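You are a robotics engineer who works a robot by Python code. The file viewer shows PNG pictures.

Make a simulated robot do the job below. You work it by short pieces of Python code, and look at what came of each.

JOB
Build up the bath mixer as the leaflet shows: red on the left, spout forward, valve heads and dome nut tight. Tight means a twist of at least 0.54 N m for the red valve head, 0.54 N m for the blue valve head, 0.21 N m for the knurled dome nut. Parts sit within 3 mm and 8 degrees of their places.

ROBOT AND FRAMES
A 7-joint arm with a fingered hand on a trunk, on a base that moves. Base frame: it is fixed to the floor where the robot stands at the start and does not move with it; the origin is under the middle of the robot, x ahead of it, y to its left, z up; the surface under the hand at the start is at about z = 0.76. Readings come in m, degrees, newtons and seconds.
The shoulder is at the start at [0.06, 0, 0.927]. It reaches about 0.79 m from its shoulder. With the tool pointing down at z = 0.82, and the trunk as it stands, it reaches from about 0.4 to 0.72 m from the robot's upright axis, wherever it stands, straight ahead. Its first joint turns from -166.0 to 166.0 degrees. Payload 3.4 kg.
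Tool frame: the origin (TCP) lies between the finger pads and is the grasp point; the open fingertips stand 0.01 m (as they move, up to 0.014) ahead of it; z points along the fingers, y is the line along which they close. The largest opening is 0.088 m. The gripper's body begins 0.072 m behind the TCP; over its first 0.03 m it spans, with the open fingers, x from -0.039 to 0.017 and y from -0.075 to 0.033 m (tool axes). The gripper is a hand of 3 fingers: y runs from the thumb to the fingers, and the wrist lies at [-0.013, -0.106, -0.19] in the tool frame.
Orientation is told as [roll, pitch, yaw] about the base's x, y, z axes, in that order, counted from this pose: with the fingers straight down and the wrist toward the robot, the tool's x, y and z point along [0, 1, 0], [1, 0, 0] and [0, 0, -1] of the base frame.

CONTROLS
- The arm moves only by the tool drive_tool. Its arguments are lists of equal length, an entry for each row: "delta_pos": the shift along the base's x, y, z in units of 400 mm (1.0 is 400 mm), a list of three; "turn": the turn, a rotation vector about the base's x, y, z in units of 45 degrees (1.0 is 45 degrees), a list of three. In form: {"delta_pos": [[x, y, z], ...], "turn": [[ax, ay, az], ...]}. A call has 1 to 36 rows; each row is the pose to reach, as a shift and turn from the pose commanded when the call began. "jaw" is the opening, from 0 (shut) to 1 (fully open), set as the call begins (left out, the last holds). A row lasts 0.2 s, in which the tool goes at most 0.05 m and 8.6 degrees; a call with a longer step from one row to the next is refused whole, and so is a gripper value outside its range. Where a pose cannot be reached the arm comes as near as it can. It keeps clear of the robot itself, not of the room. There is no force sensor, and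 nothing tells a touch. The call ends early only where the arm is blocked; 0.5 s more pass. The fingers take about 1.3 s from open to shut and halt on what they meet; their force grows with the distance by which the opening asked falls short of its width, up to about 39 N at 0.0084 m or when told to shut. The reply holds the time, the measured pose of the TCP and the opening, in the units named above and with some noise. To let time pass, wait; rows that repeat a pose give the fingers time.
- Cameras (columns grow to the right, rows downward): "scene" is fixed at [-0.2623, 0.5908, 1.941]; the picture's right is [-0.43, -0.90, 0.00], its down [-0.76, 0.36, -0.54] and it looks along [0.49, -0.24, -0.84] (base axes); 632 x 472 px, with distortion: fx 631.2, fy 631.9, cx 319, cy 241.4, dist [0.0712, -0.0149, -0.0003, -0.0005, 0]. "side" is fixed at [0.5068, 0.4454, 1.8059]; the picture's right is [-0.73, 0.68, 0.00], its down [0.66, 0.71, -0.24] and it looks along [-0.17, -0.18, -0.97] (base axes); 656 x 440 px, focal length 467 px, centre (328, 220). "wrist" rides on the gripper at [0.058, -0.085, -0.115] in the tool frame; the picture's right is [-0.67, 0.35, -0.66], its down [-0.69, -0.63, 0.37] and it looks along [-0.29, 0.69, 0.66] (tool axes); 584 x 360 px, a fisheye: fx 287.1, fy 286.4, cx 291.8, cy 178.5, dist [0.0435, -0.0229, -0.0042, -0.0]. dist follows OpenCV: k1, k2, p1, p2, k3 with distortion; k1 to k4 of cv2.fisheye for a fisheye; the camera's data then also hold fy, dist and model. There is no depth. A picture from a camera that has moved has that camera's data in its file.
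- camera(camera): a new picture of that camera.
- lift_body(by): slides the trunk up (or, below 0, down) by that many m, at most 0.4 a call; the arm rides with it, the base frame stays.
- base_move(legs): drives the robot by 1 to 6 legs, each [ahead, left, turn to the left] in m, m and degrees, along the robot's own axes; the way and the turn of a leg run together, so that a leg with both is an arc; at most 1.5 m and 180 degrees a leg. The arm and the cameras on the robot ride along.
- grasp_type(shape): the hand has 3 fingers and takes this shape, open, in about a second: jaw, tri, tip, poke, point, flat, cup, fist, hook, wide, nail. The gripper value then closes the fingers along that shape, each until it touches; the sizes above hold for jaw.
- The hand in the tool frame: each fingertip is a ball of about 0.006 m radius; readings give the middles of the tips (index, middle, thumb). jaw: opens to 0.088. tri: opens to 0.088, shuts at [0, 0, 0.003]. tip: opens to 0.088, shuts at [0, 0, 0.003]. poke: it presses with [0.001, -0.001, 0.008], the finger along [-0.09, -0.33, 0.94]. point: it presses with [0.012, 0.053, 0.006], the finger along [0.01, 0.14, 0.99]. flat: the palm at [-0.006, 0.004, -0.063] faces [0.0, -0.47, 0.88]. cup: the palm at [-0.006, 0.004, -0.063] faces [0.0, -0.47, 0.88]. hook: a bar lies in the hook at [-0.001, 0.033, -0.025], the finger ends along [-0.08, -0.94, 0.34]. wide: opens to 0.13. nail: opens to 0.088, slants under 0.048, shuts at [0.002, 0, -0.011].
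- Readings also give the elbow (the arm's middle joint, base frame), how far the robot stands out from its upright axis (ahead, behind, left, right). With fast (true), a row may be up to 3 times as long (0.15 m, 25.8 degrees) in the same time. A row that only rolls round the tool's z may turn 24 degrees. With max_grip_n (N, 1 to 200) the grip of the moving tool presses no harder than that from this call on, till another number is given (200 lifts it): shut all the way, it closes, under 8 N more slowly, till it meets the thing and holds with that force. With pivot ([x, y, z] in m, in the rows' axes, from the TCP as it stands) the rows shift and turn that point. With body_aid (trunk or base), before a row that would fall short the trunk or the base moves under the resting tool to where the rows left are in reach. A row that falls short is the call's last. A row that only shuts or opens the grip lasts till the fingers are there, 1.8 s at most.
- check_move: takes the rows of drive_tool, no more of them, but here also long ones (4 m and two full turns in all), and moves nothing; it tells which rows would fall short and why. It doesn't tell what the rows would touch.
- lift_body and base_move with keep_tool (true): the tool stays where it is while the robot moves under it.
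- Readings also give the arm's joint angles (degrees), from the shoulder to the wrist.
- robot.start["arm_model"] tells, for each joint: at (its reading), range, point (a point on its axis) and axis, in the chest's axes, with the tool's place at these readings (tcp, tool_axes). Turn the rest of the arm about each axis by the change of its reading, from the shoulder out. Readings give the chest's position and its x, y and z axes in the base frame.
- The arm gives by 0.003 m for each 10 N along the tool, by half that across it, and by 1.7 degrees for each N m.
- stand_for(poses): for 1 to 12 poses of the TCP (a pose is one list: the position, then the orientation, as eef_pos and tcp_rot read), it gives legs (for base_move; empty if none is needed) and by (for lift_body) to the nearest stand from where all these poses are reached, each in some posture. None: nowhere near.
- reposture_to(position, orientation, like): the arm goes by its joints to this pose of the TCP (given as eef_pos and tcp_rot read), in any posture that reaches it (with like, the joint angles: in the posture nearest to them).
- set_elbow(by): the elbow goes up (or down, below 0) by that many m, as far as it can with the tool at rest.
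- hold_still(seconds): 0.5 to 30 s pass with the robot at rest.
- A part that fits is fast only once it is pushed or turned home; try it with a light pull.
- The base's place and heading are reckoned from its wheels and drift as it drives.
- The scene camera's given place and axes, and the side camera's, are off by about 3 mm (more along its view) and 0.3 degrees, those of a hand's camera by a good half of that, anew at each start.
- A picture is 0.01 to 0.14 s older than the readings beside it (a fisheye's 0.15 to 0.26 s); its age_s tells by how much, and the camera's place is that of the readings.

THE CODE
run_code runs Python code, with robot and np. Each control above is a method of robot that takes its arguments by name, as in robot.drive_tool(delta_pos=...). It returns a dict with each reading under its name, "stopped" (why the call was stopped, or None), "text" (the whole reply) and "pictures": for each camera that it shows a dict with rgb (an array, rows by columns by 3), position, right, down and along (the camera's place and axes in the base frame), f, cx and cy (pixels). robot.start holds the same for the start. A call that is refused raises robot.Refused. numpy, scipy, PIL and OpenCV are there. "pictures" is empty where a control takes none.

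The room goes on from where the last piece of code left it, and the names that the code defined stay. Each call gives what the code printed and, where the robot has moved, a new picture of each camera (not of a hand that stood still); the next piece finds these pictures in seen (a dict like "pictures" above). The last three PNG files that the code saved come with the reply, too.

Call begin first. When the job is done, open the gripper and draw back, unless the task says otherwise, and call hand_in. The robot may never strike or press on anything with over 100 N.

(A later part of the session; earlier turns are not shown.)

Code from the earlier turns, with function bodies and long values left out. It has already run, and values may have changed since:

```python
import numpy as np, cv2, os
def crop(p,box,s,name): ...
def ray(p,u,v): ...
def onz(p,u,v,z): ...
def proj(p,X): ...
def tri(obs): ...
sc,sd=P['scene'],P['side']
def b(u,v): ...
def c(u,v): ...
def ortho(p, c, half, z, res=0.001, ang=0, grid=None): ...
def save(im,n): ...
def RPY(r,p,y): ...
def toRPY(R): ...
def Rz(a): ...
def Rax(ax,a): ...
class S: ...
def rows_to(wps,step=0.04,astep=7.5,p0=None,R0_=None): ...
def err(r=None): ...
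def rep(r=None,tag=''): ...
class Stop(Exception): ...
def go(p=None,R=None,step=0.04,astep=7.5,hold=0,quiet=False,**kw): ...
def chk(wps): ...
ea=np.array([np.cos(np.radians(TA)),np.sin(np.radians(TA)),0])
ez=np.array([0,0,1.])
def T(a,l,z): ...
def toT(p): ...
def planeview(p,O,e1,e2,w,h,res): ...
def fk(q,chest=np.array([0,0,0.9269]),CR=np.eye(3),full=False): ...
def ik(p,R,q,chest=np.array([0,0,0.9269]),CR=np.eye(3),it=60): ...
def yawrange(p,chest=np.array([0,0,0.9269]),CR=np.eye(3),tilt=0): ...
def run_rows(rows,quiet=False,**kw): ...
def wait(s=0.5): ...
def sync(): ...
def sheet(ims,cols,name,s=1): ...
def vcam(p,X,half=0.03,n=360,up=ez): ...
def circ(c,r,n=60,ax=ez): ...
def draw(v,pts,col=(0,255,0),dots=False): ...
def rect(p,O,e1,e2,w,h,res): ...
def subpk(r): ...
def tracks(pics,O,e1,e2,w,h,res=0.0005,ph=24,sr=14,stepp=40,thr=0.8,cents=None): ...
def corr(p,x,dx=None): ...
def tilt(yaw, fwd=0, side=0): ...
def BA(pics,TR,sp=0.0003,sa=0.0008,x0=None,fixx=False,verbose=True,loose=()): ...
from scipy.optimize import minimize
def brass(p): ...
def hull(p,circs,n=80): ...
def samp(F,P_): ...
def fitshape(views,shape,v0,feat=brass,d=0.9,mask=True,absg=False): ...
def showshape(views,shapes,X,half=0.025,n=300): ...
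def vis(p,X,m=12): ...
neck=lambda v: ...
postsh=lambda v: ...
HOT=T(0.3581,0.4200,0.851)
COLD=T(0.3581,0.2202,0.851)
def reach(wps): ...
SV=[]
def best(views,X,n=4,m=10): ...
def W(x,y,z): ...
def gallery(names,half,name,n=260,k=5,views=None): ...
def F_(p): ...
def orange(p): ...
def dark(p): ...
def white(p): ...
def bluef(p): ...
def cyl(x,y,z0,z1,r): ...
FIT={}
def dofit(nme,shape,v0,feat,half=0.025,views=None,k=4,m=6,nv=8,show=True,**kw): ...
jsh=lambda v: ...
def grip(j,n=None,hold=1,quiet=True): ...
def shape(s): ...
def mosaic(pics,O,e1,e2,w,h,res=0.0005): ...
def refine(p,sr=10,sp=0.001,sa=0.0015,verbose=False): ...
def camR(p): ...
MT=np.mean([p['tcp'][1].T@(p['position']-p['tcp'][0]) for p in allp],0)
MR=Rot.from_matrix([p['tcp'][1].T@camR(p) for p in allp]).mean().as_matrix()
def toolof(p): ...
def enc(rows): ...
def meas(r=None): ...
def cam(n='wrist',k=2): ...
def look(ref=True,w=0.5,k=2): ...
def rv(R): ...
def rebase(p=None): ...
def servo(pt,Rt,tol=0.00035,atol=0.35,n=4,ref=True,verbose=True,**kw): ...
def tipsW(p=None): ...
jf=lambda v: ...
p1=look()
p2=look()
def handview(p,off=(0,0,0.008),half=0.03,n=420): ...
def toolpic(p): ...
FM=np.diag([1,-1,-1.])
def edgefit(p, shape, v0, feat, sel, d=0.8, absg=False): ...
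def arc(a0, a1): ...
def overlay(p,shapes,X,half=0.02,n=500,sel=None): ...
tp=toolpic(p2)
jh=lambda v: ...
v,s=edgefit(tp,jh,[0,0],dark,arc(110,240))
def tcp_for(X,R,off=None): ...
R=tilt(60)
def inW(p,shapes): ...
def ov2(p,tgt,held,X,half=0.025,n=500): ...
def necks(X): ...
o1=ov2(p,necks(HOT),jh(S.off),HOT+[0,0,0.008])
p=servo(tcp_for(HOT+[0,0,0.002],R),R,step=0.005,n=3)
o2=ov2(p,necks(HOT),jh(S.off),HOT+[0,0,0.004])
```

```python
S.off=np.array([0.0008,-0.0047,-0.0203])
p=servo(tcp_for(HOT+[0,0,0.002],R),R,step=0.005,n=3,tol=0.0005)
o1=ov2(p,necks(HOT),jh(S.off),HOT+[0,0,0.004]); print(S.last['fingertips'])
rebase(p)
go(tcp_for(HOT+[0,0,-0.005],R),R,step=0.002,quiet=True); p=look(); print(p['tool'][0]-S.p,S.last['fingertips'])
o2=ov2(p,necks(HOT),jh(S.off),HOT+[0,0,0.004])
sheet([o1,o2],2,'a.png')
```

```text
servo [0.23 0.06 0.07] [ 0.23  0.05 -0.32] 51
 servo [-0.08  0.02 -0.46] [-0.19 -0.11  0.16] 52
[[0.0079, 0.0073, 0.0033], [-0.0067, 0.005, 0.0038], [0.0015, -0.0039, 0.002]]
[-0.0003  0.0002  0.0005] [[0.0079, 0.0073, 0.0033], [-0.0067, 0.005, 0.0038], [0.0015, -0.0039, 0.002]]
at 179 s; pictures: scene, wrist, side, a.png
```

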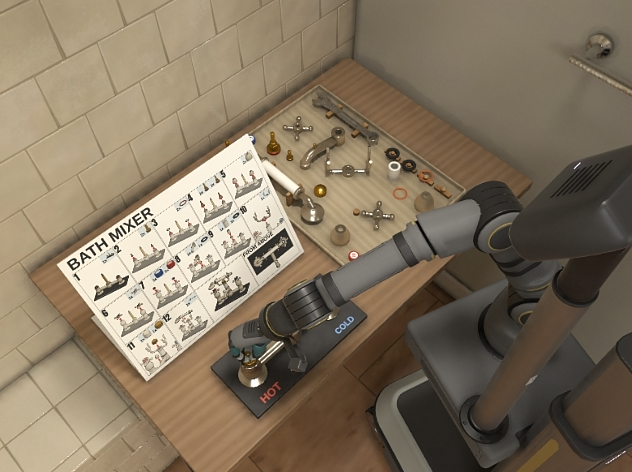

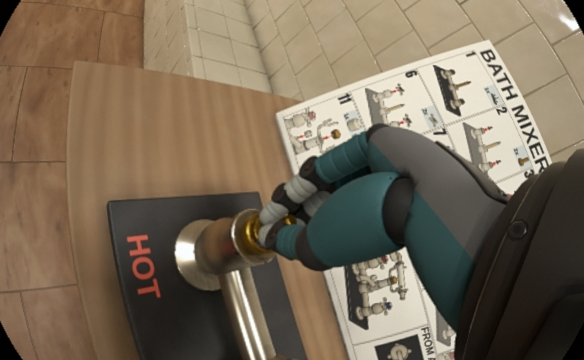

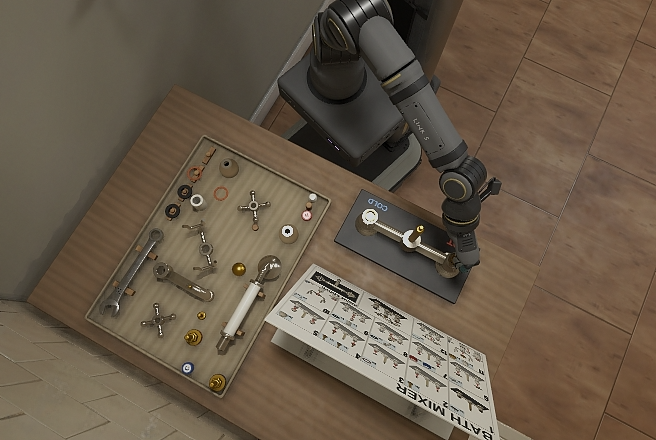

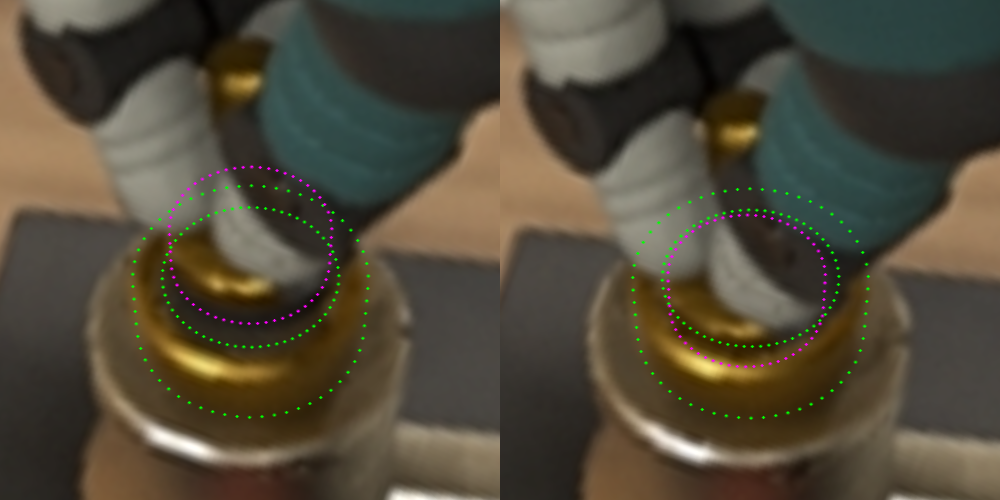

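```python
go(tcp_for(HOT+[0,0,-0.008],R),R,step=0.0015,quiet=True); p=look(); print(p['tool'][0]-S.p,S.last['fingertips'])
grip(0.15); grip(0.4); go(S.p+[0,0,0.035],step=0.01,quiet=True,jaw=0.6)
pa=look()
go(HOT+[0,0,0.05],tilt(20),quiet=True); pb=look()
stem=lambda v:[cyl(v[0],v[1],v[2],v[2]-0.010,0.004)]
v,s=fitshape([pa,pb],stem,[HOT[0],HOT[1],0.869]); print(v,s,(v-HOT)*1000)
sheet([ov2(q,necks(HOT)[:1]+stem(v),[],HOT+[0,0,0.004],n=400) for q in (p,pa,pb)],3,'a.png')
```

```text
[-0.0001  0.0004  0.0001] [[0.0079, 0.0073, 0.0033], [-0.0067, 0.005, 0.0038], [0.0015, -0.0039, 0.002]]
[0.2039 0.5144 0.8671] 0.07028167 [-0.6337  1.7818 16.1041]
at 186 s; pictures: scene, wrist, side, a.png
```

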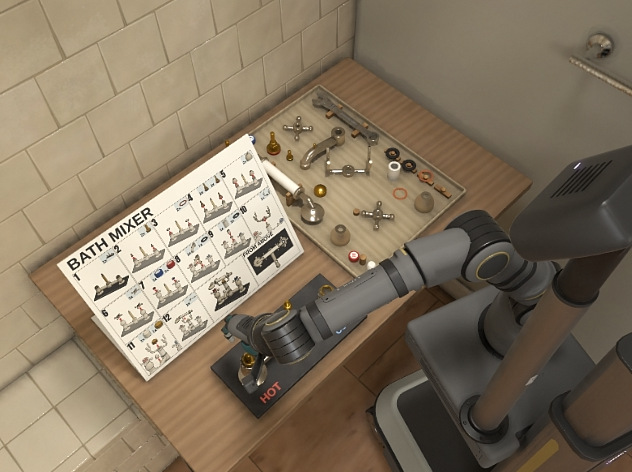

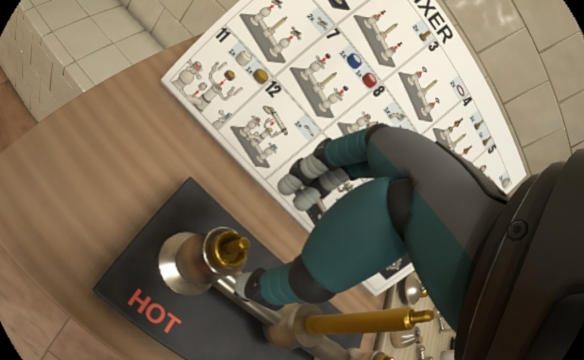

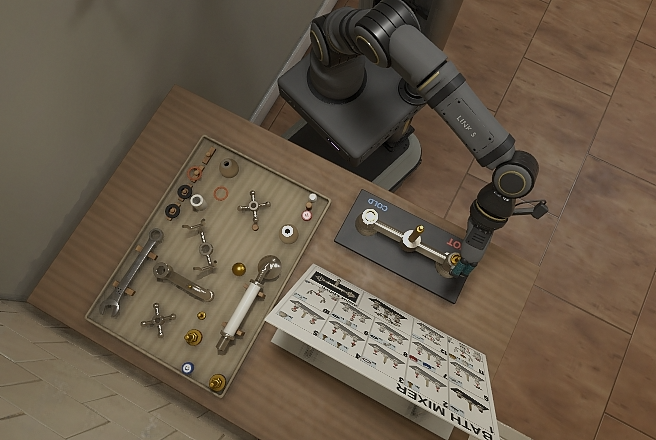

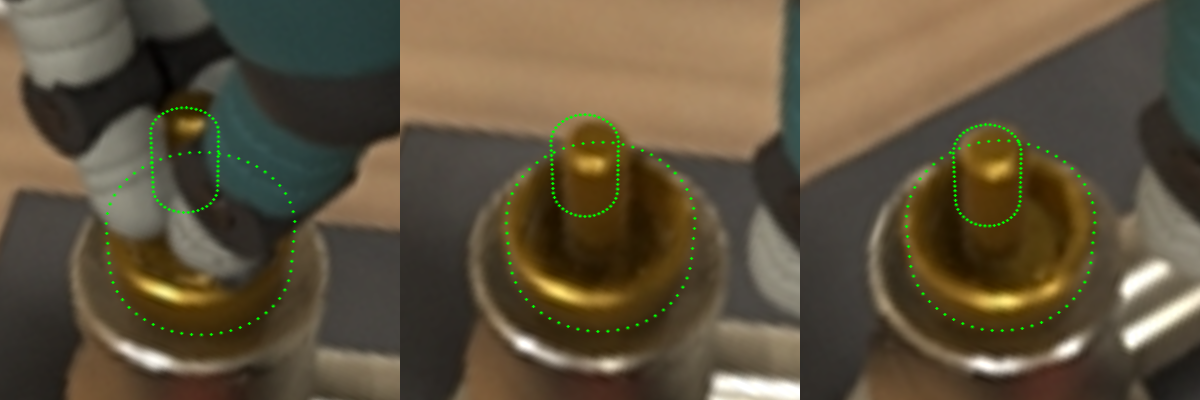

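```python
for z in (0.62,0.66,0.70): print(z,onz(sd,360,168,z),onz(sd,277,82,z),onz(sc,408,323,z))
print('table edge',toT(onz(sd,177,87,0.761)),toT(onz(sd,560,248,0.761)),toT(onz(sc,533,183,0.761)))
go([S.p[0],S.p[1],1.0],quiet=True)
go(T(0.40,0.15,1.0),tilt(25),quiet=True)
go(T(0.40,-0.06,1.0),tilt(5))
r=robot.base_move(legs=[[0,0,18.6]]); S.last=r; print(r['text']); sync()
```

```text
0.62 [0.143  0.1838 0.62  ] [ 0.1344 -0.1612  0.62  ] [0.2215 0.1325 0.62  ]
0.66 [0.1553 0.1926 0.66  ] [ 0.147  -0.1407  0.66  ] [0.2068 0.1464 0.66  ]
0.7 [0.1675 0.2015 0.7   ] [ 0.1596 -0.1203  0.7   ] [0.1922 0.1603 0.7   ]
table edge [ 0.2695 -0.3537  0.761 ] [0.2029 0.6323 0.761 ] [ 0.2551 -0.3654  0.761 ]
 t 190.9 pos [0.3999, 0.0722, 1.0013] rot [0.2, 0.0, 5.3] open 0.0547 err mm [1.8 0.8 1.3] deg [0.2 0.  0.3] q [-35.5, -24.8, -17.4, 117.4, -18.4, 50.9, 19.1] 
time_s: 192.3
eef_pos: [0.3534, 0.1981, 1.0011]
tcp_rot: [0.1, 0.0, 23.9]
opening: 0.0547
shape: tri
fingertips: [[0.0061, 0.0319, 0.0026], [-0.0067, 0.0324, 0.0032], [0.0, -0.0327, 0.0031]]
joint angles: [-35.3, -24.7, -17.1, 117.4, -18.7, 51.0, 19.8]
elbow: [0.0173, -0.0525, 1.1765]
trunk travel left (down, up): [-0.4, 0.19]
robot x, y, heading: [0.0001, -0.0026, 19.2]
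stands out: [0.459, 0.28, 0.281, 0.281]
chest position: [-0.001, 0.0013, 0.9268]
chest axes: [[0.9453, 0.3261, 0.0007], [-0.3261, 0.9453, -0.0005], [-0.0008, 0.0003, 1.0]]
at 192 s; pictures: scene, wrist, side
```

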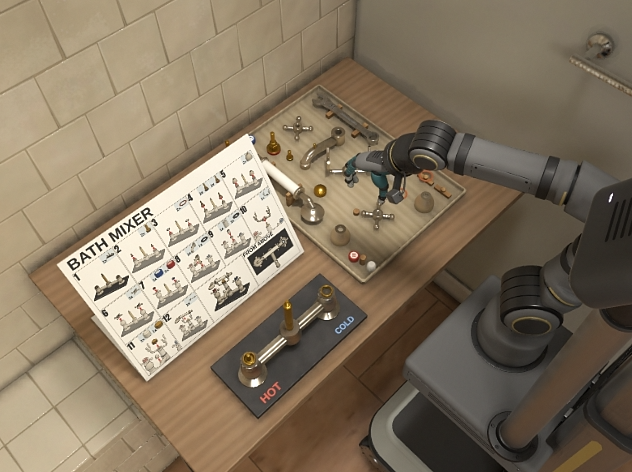

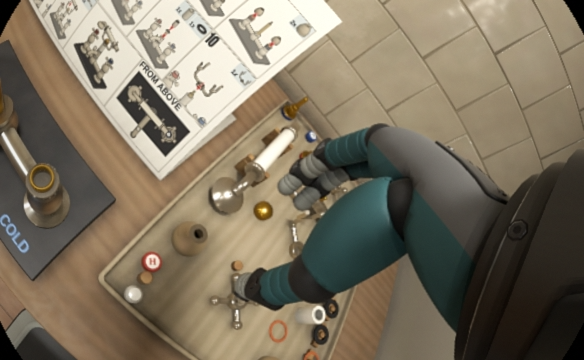

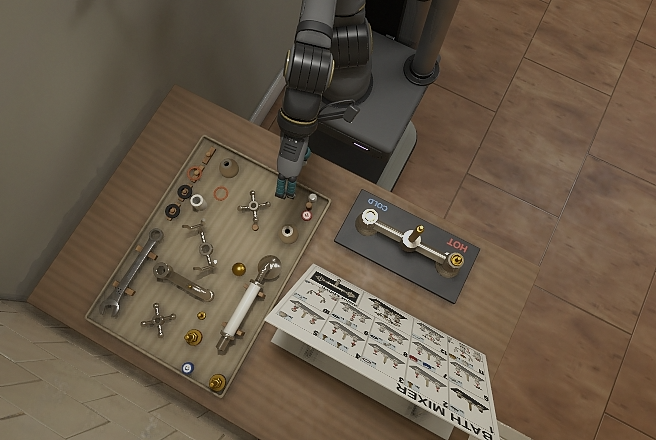

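```python
s1,s2=seen['scene'],seen['side']
crop(s1,(350,240,560,472),4,'a.png'); crop(s2,(240,40,450,220),4,'b.png')
X,e=tri([(s1,404,371),(s2,390,153)]); print(toT(X),e)
for z in (0.62,0.66,0.70): print(z,toT(onz(s2,390,153,z)),toT(onz(s1,404,371,z)),toT(onz(s1,492,277,z)))
print([toT(onz(s2,u,v,0.761)) for u,v in ((262,127),(365,177),(440,208))])
```

```text
[0.1628 0.1875 0.7257] [0.1, 0.1]
0.62 [0.1177 0.1804 0.62  ] [0.1821 0.148  0.62  ] [ 0.1928 -0.1807  0.62  ]
0.66 [0.1347 0.1831 0.66  ] [0.1748 0.163  0.66  ] [ 0.1851 -0.1558  0.66  ]
0.7 [0.1518 0.1857 0.7   ] [0.1675 0.178  0.7   ] [ 0.1775 -0.1308  0.7   ]
[array([ 0.2634, -0.1138,  0.761 ]), array([0.2598, 0.1645, 0.761 ]), array([0.2455, 0.3524, 0.761 ])]
at 192 s; pictures: a.png, b.png
```

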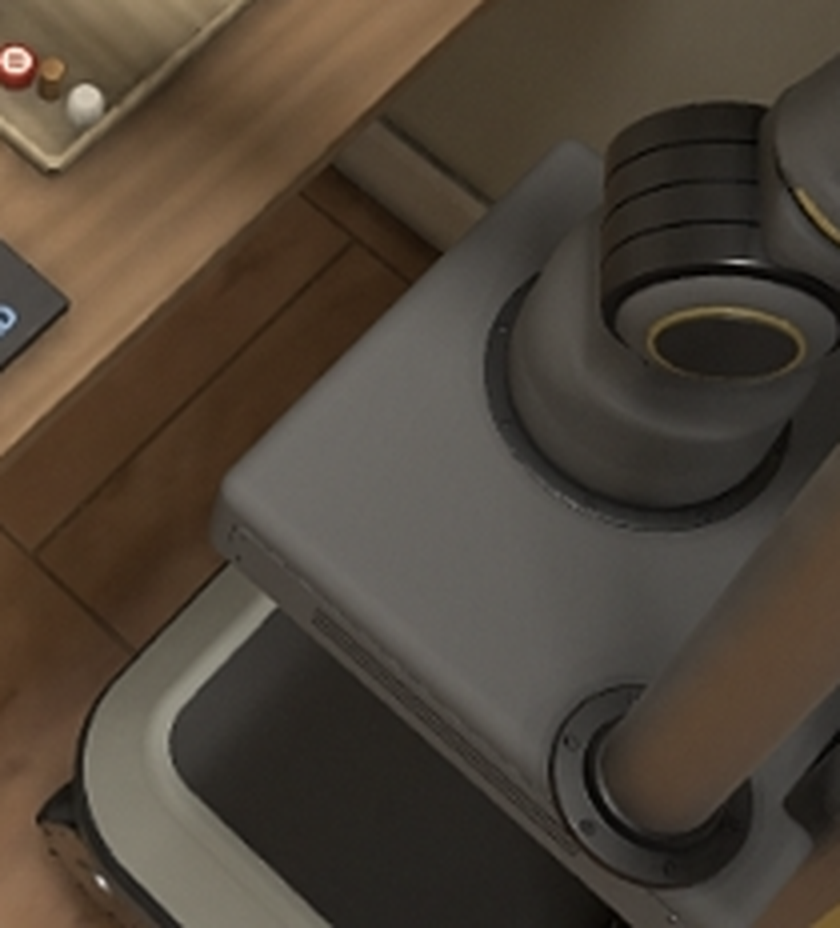

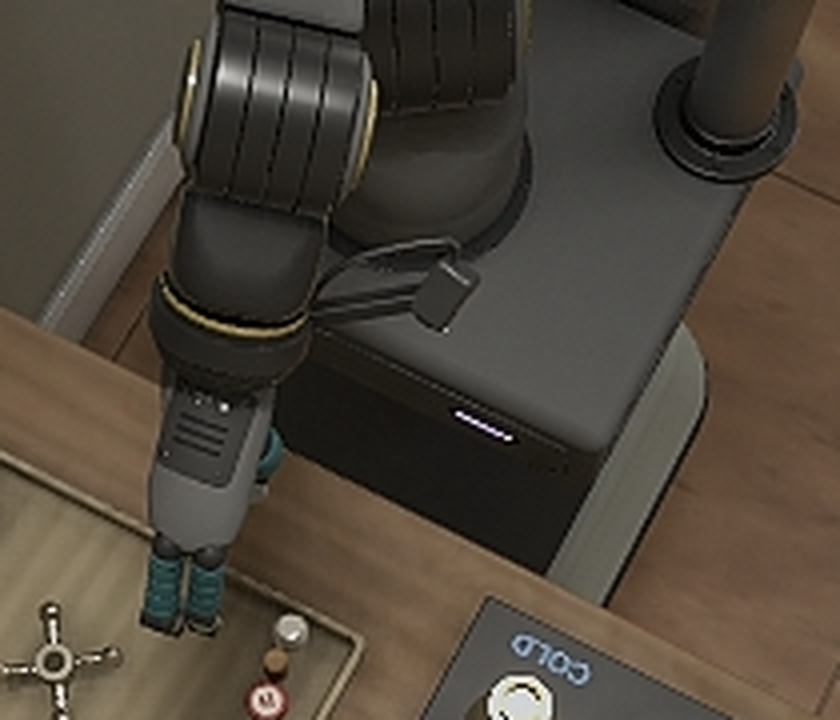

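```python
r=robot.base_move(legs=[[0.06,0,0]]); S.last=r; print(r['text']); sync()
def reloc(poses):
    A=[];B=[]
    for pt,Rt in poses:
        if pt is not None: go(pt,Rt,quiet=True)
        wait(0.6); p=cam()
        q=refine(p,sr=30,sp=0.02,sa=0.03); q=refine(q,sp=0.003,sa=0.003)
        print(q['nlm'],round(q['rms'],3),((toolof(q)[0]-toolof(p)[0])*1000).round(1),rv(camR(q)@camR(p).T).round(2))
        if q['nlm']>15 and q['rms']<0.15: A.append(toolof(p));B.append(toolof(q))
    yaw=np.mean([rv(b[1]@a[1].T)[2] for a,b in zip(A,B)]); Gd=Rz(yaw); gd=np.mean([b[0]-Gd@a[0] for a,b in zip(A,B)],0)
    S.G=Gd@S.G; S.g=Gd@S.g+gd; S.p=Gd@S.p+gd; S.R=Gd@S.R
    print('G',rv(S.G),'g',S.g,'chest T',toT(S.G@np.array(S.last['chest position'])+S.g))
reloc([(None,None),(T(0.47,0.15,1.0),tilt(40)),(T(0.45,0.28,1.0),tilt(60)),(T(0.47,0.05,0.92),tilt(60))])
```

```text
time_s: 193.6
eef_pos: [0.4097, 0.218, 1.0012]
tcp_rot: [0.2, 0.0, 23.9]
opening: 0.0547
shape: tri
fingertips: [[0.0061, 0.0319, 0.0026], [-0.0067, 0.0324, 0.0032], [0.0, -0.0327, 0.0031]]
joint angles: [-35.3, -24.7, -17.1, 117.4, -18.7, 50.9, 19.8]
elbow: [0.0736, -0.0338, 1.1764]
trunk travel left (down, up): [-0.4, 0.19]
robot x, y, heading: [0.0558, 0.0225, 18.9]
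stands out: [0.459, 0.275, 0.281, 0.281]
chest position: [0.0561, 0.0184, 0.9256]
chest axes: [[0.9454, 0.3259, 0.0005], [-0.3259, 0.9454, -0.0005], [-0.0007, 0.0003, 1.0]]
68 0.025 [ 0.2 -2.1  0.4] [ 0.04 -0.02 -0.08]
118 0.03 [ 1.  -0.8  0.2] [ 0.1  -0.07 -0.14]
126 0.033 [ 0.5 -2.6 -0.6] [ 0.    0.05 -0.04]
55 0.027 [ 2.2 -0.9  0.3] [ 0.21  0.07 -0.17]
G [ 0.      0.     -0.1068] g [ 0.0005 -0.0009  0.0001] chest T [ 0.0591 -0.0017  0.9254]
at 201 s; pictures: scene, wrist, side
```

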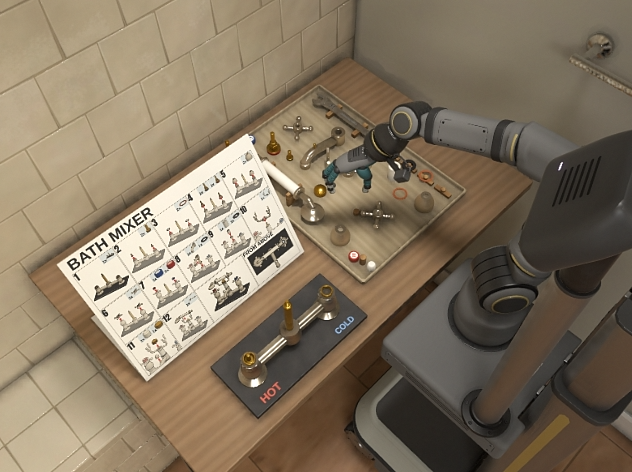

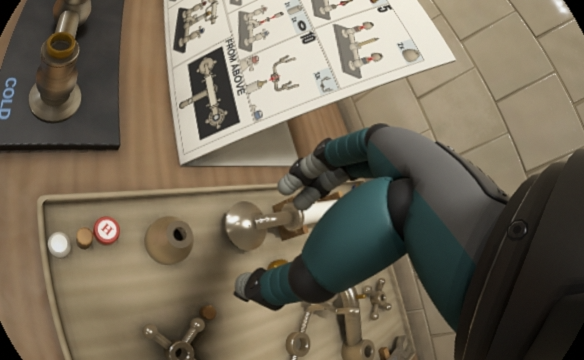

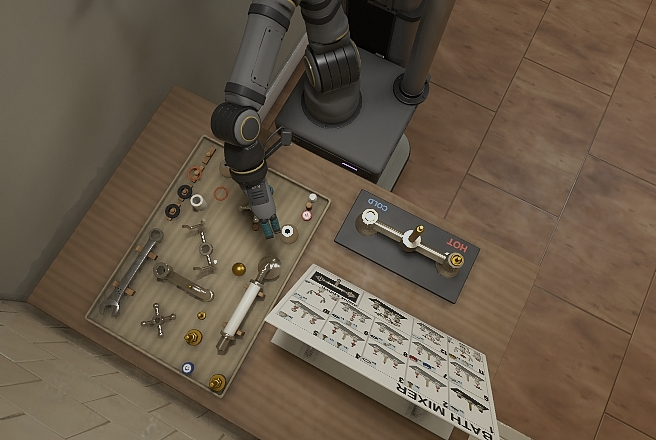

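```python
print('leaf back',toT(tri([(SV[2],1281-1168,97),(SV[1],778-584,76),(SV[16],833-584,811-720)])[0]))
def dleaf(X):
    a,l,z=toT(X); poly=np.array([(497,755),(648,1020),(705,755)],np.float32)
    d2=max(0,-cv2.pointPolygonTest(poly,(float(a*1000),float(z*1000)),True))/1000
    return np.hypot(d2,max(0.152-l,l-0.574,0))
def clear(p,R,elbow=None):
    camp=p+R@MT; wr=p+R@np.array([-0.013,-0.106,-0.19]); body=p+R@np.array([-0.011,-0.04,-0.10])
    el_=np.array(S.last['elbow']) if elbow is None else elbow
    sh=S.G@np.array(S.last['chest position'])+S.g+0.06*ea
    fore=min(dleaf(wr+(sh-wr)*t) for t in np.linspace(0,0.6,10))
    return dict(cam=round(dleaf(camp)-0.03,3),wrist=round(dleaf(wr)-0.06,3),body=round(dleaf(body)-0.05,3),fore=round(fore-0.05,3),tips=round(min(dleaf(p+R@np.array([0,y,0])) for y in (-0.06,0,0.06))-0.01,3))
J2=np.array([*FIT['j2'][:2],0.787]); R=tilt(-20)
print(clear(J2,R),clear(J2+[0,0,0.1],R),reach([(J2+[0,0,0.1],R),(J2,R)])[1][:200])
rebase()
go(T(0.55,-0.03,0.92),tilt(5),jaw=0.26,quiet=True)
go(J2+[0,0,0.09],R,quiet=True)
p=servo(J2+[0,0,0.03],R,ref=False,n=2)
jf=lambda v:[cyl(v[0],v[1],0.770,0.7655,0.008),cyl(v[0],v[1],0.7905,0.772,0.004)]
v,s=fitshape([p],jf,J2[:2],mask=False); print(v,s,(v-J2[:2])*1000)
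sheet(showshape([p],jf(v),J2-[0,0,0.008],0.05,500),1,'a.png')
```

```text
leaf back [0.6822 0.1511 0.7644]
{'cam': np.float64(0.031), 'wrist': np.float64(0.041), 'body': np.float64(0.091), 'fore': np.float64(0.051), 'tips': np.float64(0.11)} {'cam': np.float64(0.037), 'wrist': np.float64(0.06), 'body': np.float64(0.092), 'fore': np.float64(0.07), 'tips': np.float64(0.11)} every row is in reach
fingertips at the last pose, as now bent (base frame): [[0.706, 0.221, 0.783], [0.701, 0.208, 0.783], [0.643, 0.236, 0.783]]
 servo [-2.26 -2.98 -0.25] [-0.28 -0.03 -0.41] None
 servo [-0.05 -0.44  0.34] [0.25 0.   0.06] None
[0.6745 0.2229] 0.37231678 [-0.1774  0.1473]
at 208 s; pictures: scene, wrist, side, a.png
```

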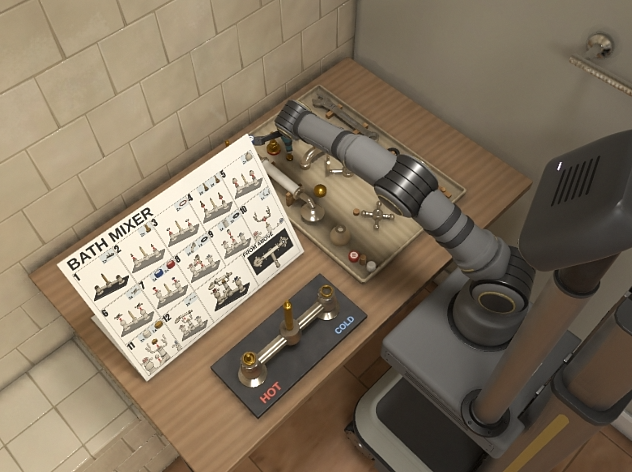

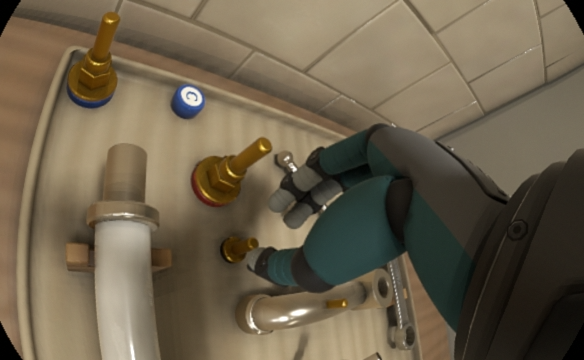

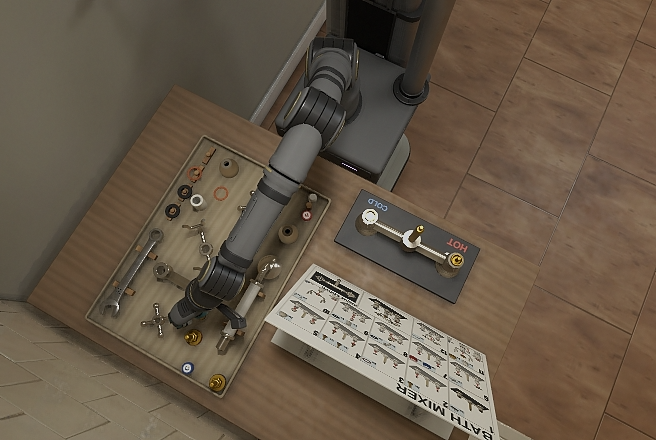

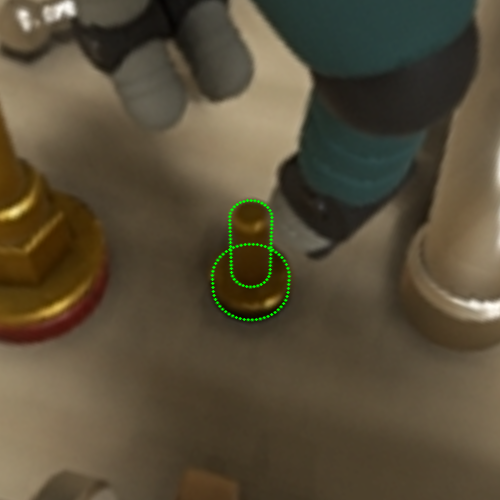

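```python
SV.append(p)
J2=np.array([v[0],v[1],0.7858])-R@np.array([0,0.002,0])
p=servo(J2,R,ref=False,n=2,step=0.01,tol=0.0007); SV.append(p); zg=p['tool'][0][2]
grip(0.14); grip(0.0,6); wait(0.7); print(S.last['fingertips'])
go(S.p+[0,0,0.03],step=0.008,quiet=True); p2=look(False); print(S.last['fingertips'])
zb=0.765-zg
jh=lambda v:[cyl(v[0],v[1],zb+0.005,zb,0.008)]
v,s=edgefit(toolpic(p2),jh,[0,-0.003],dark,arc(110,240)); print(v,s); S.off=np.array([v[0],v[1],zb])
o1=overlay(toolpic(p2),jh(v),[0,0,-0.008],0.025)
go(S.p+[0,0,0.08],quiet=True)
go(T(0.50,-0.03,0.93),tilt(15),quiet=True)
R=tilt(55)
go(T(0.40,0.12,0.93),tilt(45),quiet=True)
go(tcp_for(COLD+[0,0,0.06],R),R,quiet=True)
p=servo(tcp_for(COLD+[0,0,0.012],R),R,step=0.02,n=2); print(S.last['fingertips'])
o2=ov2(p,necks(COLD),jh(S.off),COLD+[0,0,0.008])
sheet([o1,o2],2,'a.png')
```

```text
servo [1.38 0.18 0.21] [ 0.24 -0.05 -0.02] None
 servo [0.38 0.1  0.26] [-0.16  0.09  0.1 ] None
[[0.0066, 0.0035, 0.0025], [-0.0077, 0.0061, 0.0032], [0.0011, -0.0061, 0.0025]]
[[0.0066, 0.0035, 0.0025], [-0.008, 0.0054, 0.0034], [0.0011, -0.0057, 0.0023]]
[ 0.0001 -0.003 ] 0.73038894
 servo [-0.35  0.36  1.09] [-0.16 -0.03 -0.02] 106
 servo [ 0.06 -0.93  0.26] [-0.18 -0.03 -0.01] 104
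[[0.0068, 0.0028, 0.0031], [-0.0082, 0.0037, 0.0033], [0.0005, -0.0029, 0.0023]]
at 225 s; pictures: scene, wrist, side, a.png
```

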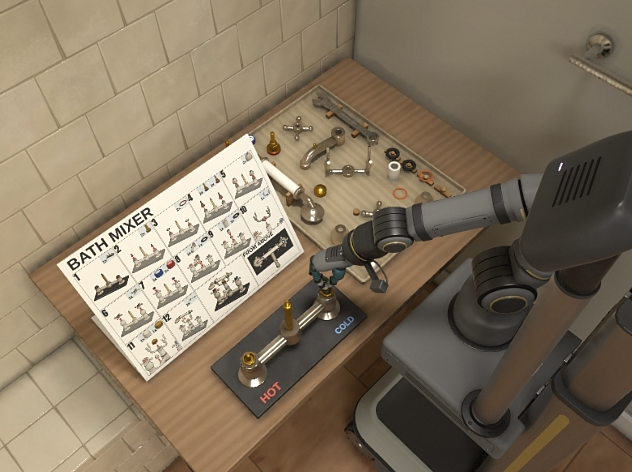

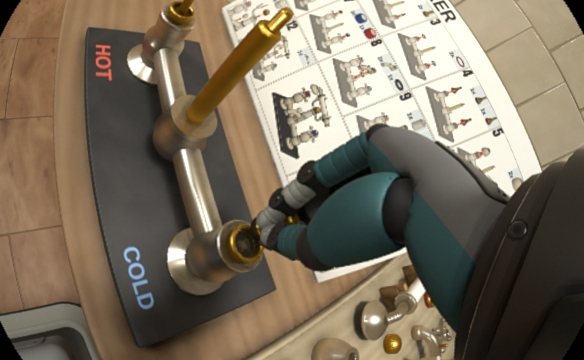

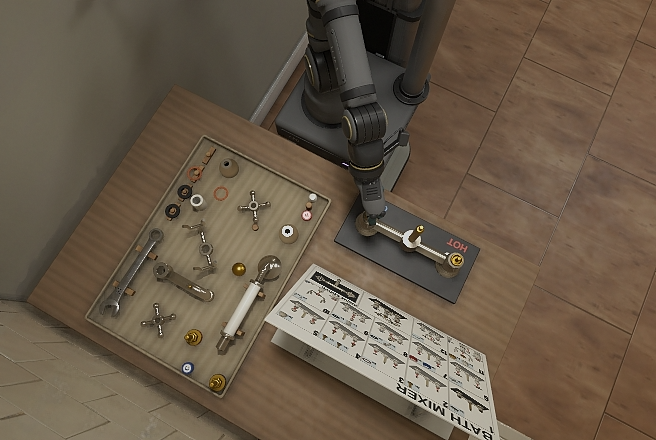

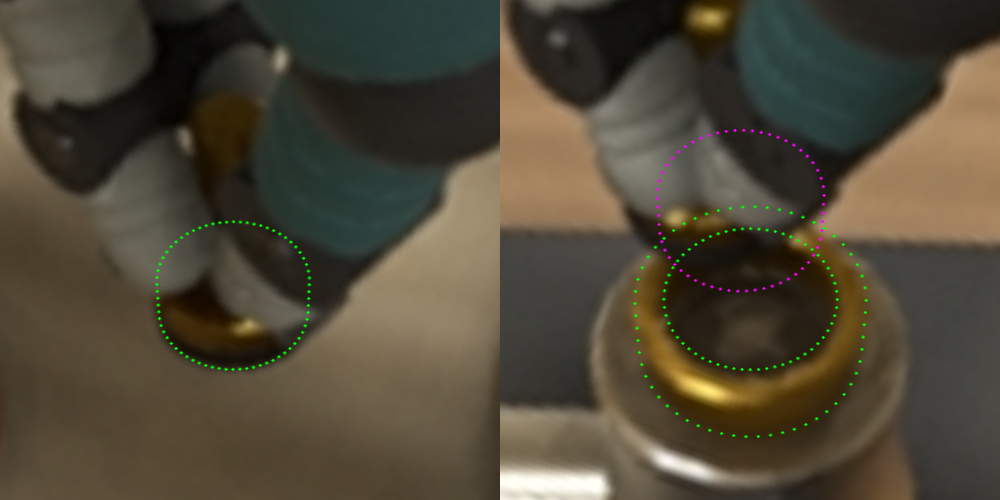

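```python
tp=toolpic(p)
ims=[]
for q,off in ((toolpic(p2),(0.0001,-0.003)),(tp,(0.0,-0.009)),(tp,(0.0,-0.010))):
    o=overlay(q,jh(off)+[cyl(off[0],off[1],zb+0.0255,zb+0.005,0.004)],[0,-0.005,-0.008],0.022,560)
    o['rgb']=(255*(o['rgb']/255.)**0.6).astype(np.uint8); ims.append(o)
sheet(ims,3,'a.png')
```

```text
at 225 s; pictures: a.png
```

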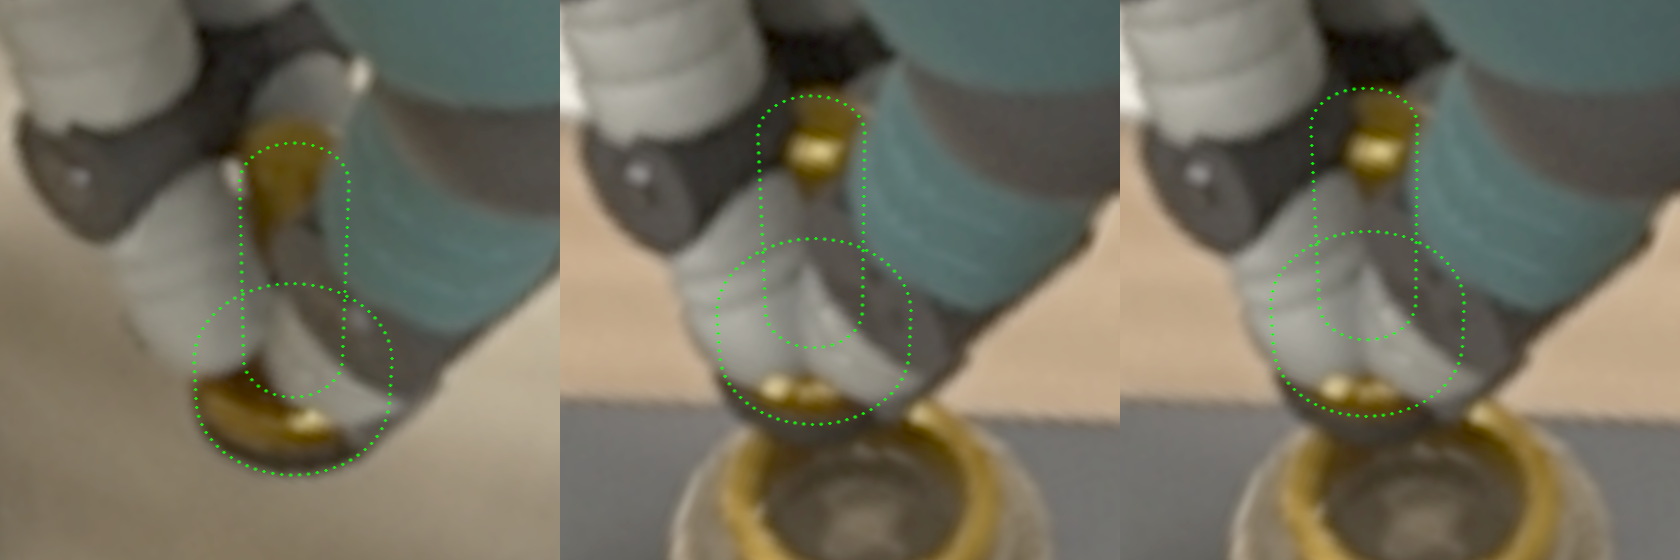

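```python
S.off=np.array([0.0005,-0.0084,zb-0.001])
rebase(p)
go(tcp_for(COLD+[0,0,0.002],R),R,step=0.007,quiet=True); p=look(); print((tcp_for(COLD+[0,0,0.002],R)-p['tool'][0])*1000,S.last['fingertips'])
o=ov2(p,necks(COLD),jh(S.off),COLD+[0,0,0.004],0.02,640); o['rgb']=(255*(o['rgb']/255.)**0.6).astype(np.uint8)
o2=vcam(p,COLD+[0,0,0.004],0.02,640); o2['rgb']=(255*(o2['rgb']/255.)**0.6).astype(np.uint8)
sheet([o,o2],2,'a.png')
```

```text
[-1.1975  0.6078 -0.657 ] [[0.0068, 0.0028, 0.0031], [-0.0082, 0.0037, 0.0033], [0.0005, -0.0029, 0.0023]]
at 226 s; pictures: scene, wrist, side, a.png
```

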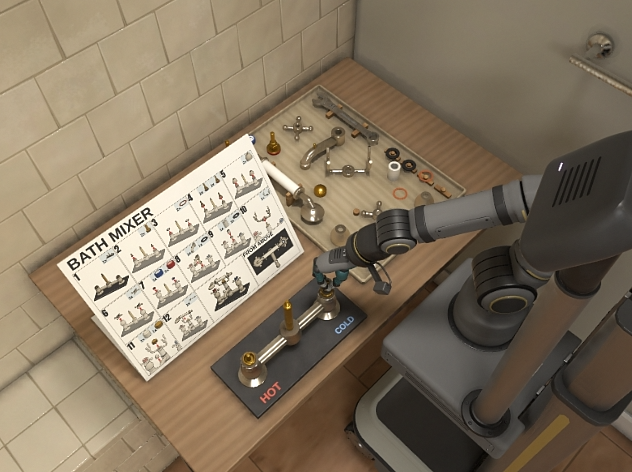

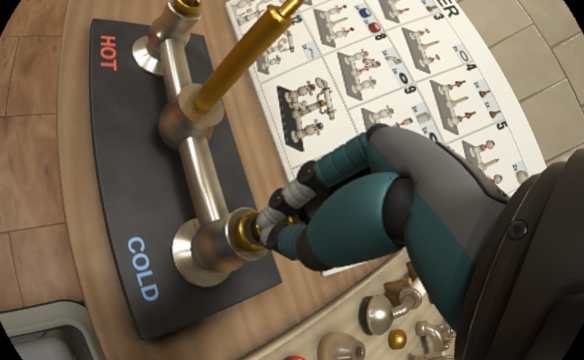

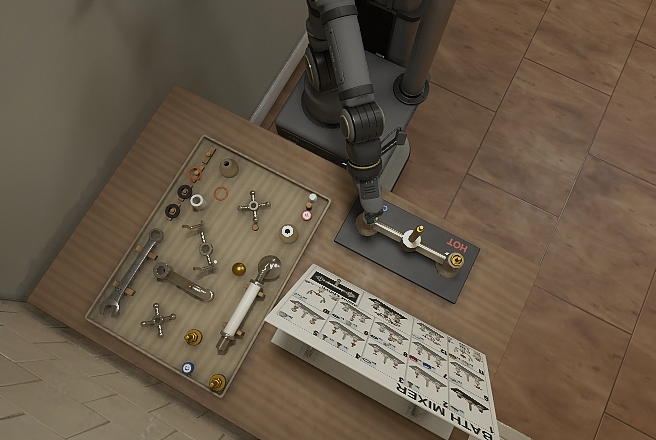

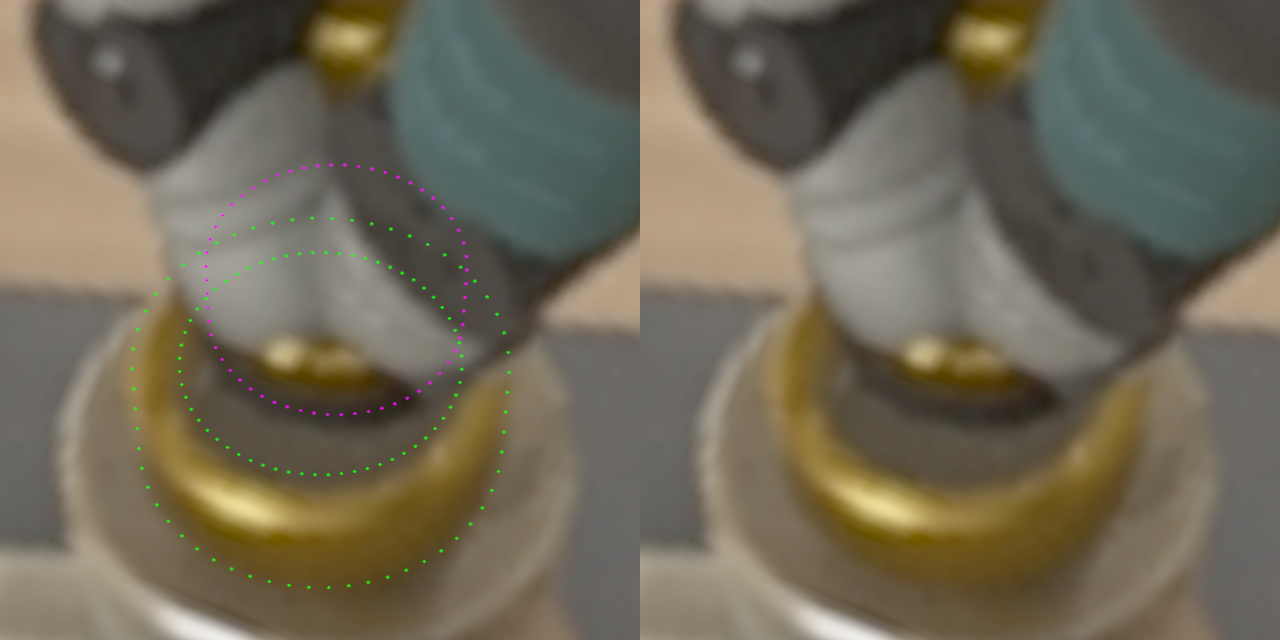

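```python
def gam(v,g=0.65): v['rgb']=(255*(v['rgb']/255.)**g).astype(np.uint8); return v
S.off=np.array([0.0005,-0.0081,zb-0.001])
rebase(p)
p=servo(tcp_for(COLD+[0,0,0.001],R),R,step=0.005,n=3,tol=0.0005)
rebase(p); ims=[gam(ov2(p,necks(COLD),jh(S.off),COLD+[0,0,0.004],0.02,400))]
for dz in (-0.003,-0.007):
    go(tcp_for(COLD+[0,0,dz],R),R,step=0.002,quiet=True); p=look(); print((S.p-p['tool'][0])*1000,S.last['fingertips'])
    ims.append(gam(ov2(p,necks(COLD),jh(S.off),COLD+[0,0,0.004],0.02,400)))
sheet(ims,3,'a.png')
```

```text
servo [-0.52 -0.2  -0.03] [0.49 0.26 0.48] 104
 servo [0.82 0.22 0.27] [-0.14  0.07 -0.02] 105
 servo [ 0.3  -0.6  -0.31] [-0.15  0.07 -0.02] 105
[-0.6805  0.4092  0.5789] [[0.0068, 0.0028, 0.0031], [-0.0082, 0.0037, 0.0033], [0.0005, -0.0029, 0.0023]]
[-0.2215  0.1136  0.8288] [[0.0064, 0.0008, 0.0026], [-0.0084, 0.0035, 0.003], [0.0008, -0.0029, 0.0014]]
at 232 s; pictures: scene, wrist, side, a.png
```

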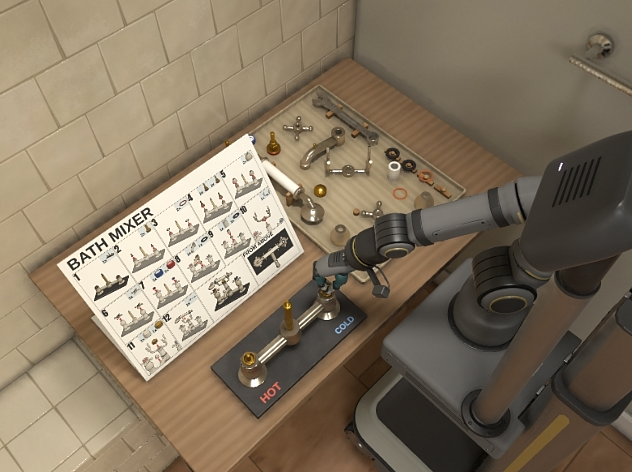

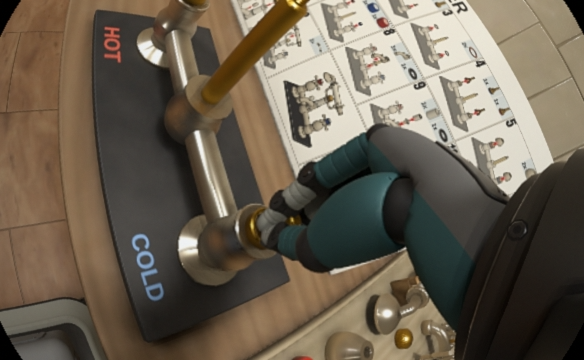

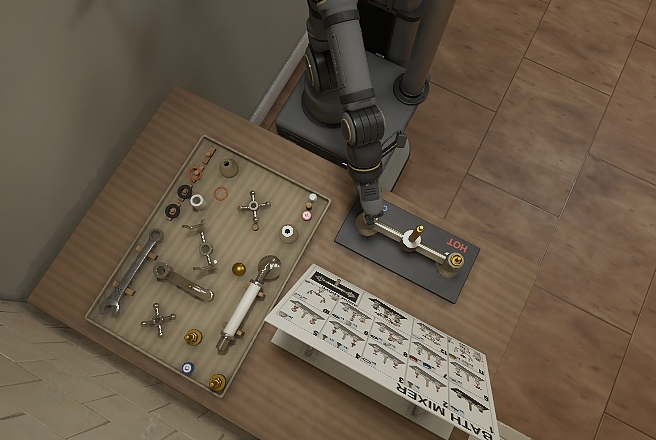

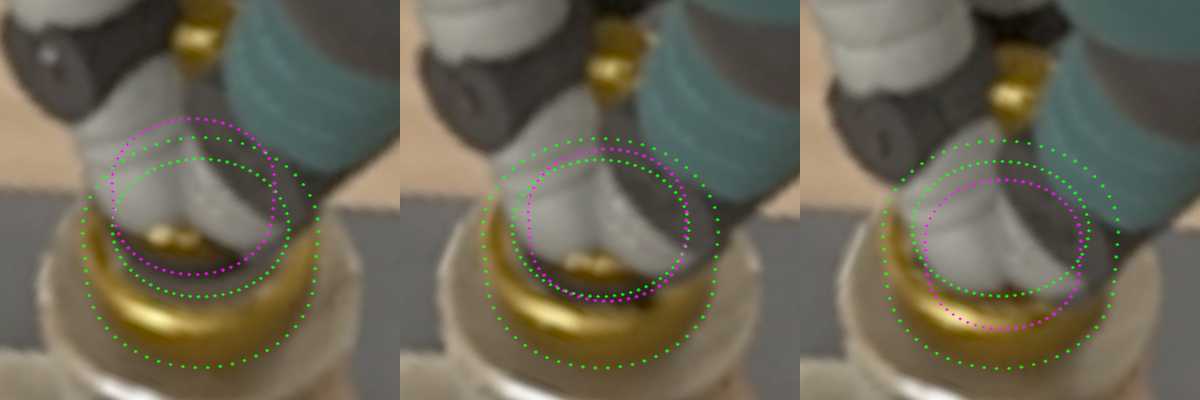

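```python
ims=[]
go(S.p+R@np.array([0,-0.0025,0.0]),quiet=True,jaw=0.04,hold=3); p=look(); print(S.last['fingertips'],S.last['opening'])
ims.append(gam(ov2(p,necks(COLD),[],COLD+[0,0,0.008],0.025,400)))
go(S.p+[0,0,0.004],quiet=True,step=0.002); p=look(); print(S.last['fingertips'])
ims.append(gam(ov2(p,necks(COLD),[],COLD+[0,0,0.008],0.025,400)))
sheet(ims,3,'a.png')
```

```text
[[0.0071, 0.0084, 0.0042], [-0.0067, 0.0064, 0.0031], [0.0008, -0.008, 0.0021]] 0.0032
[[0.0088, 0.0078, 0.0044], [-0.0066, 0.0084, 0.0032], [0.0008, -0.008, 0.0021]]
at 237 s; pictures: scene, wrist, side, a.png
```

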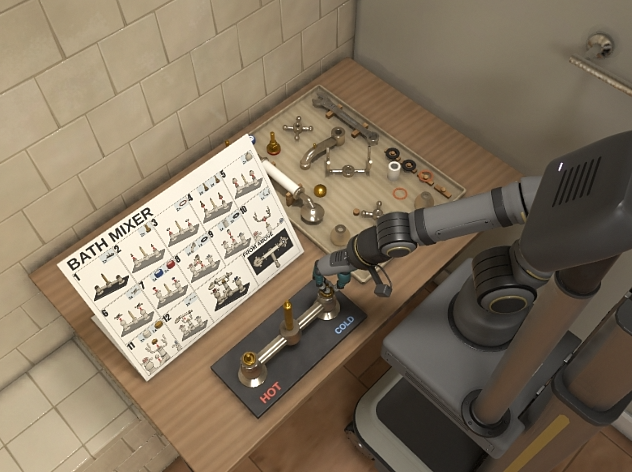

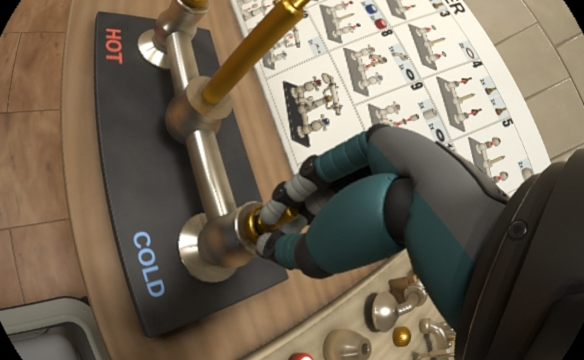

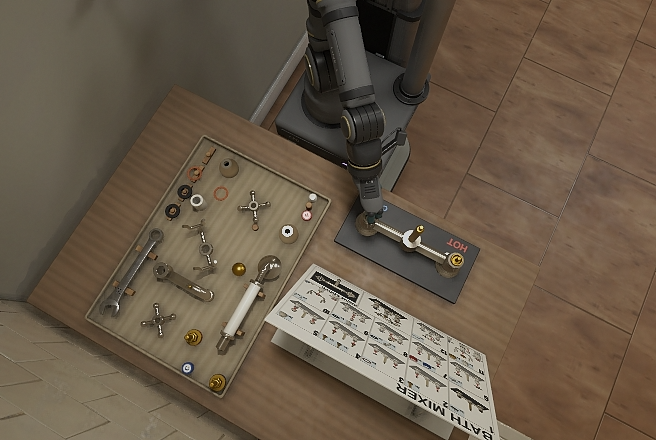

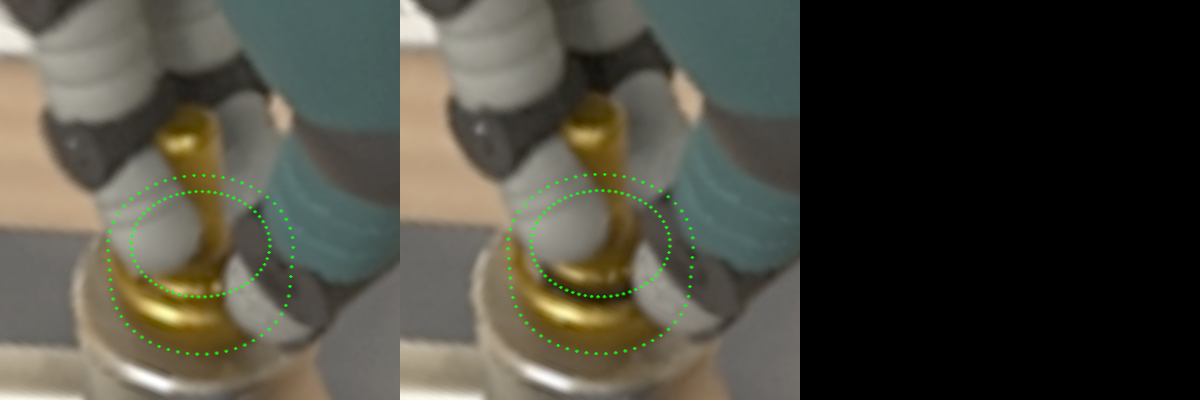

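```python
ims=[]
go(S.p+[0,0,-0.0055]+R@np.array([0,-0.0015,0]),quiet=True,step=0.002); p=look(); print(S.last['fingertips'],p['tool'][0])
ims.append(gam(ov2(p,necks(COLD),[],COLD+[0,0,0.008],0.025,400)))
shape('tip'); p=look(); print(S.last['fingertips'])
ims.append(gam(ov2(p,necks(COLD),[],COLD+[0,0,0.008],0.025,400)))
sheet(ims,2,'a.png')
```

```text
[[0.0064, 0.0064, 0.0024], [-0.0089, 0.0077, 0.0045], [0.0008, -0.008, 0.0021]] [0.2625 0.3126 0.8635]
[[0.0012, 0.0489, 0.001], [-0.0071, -0.0029, -0.0399], [-0.0001, -0.0494, 0.0011]]
at 242 s; pictures: scene, wrist, side, a.png
```

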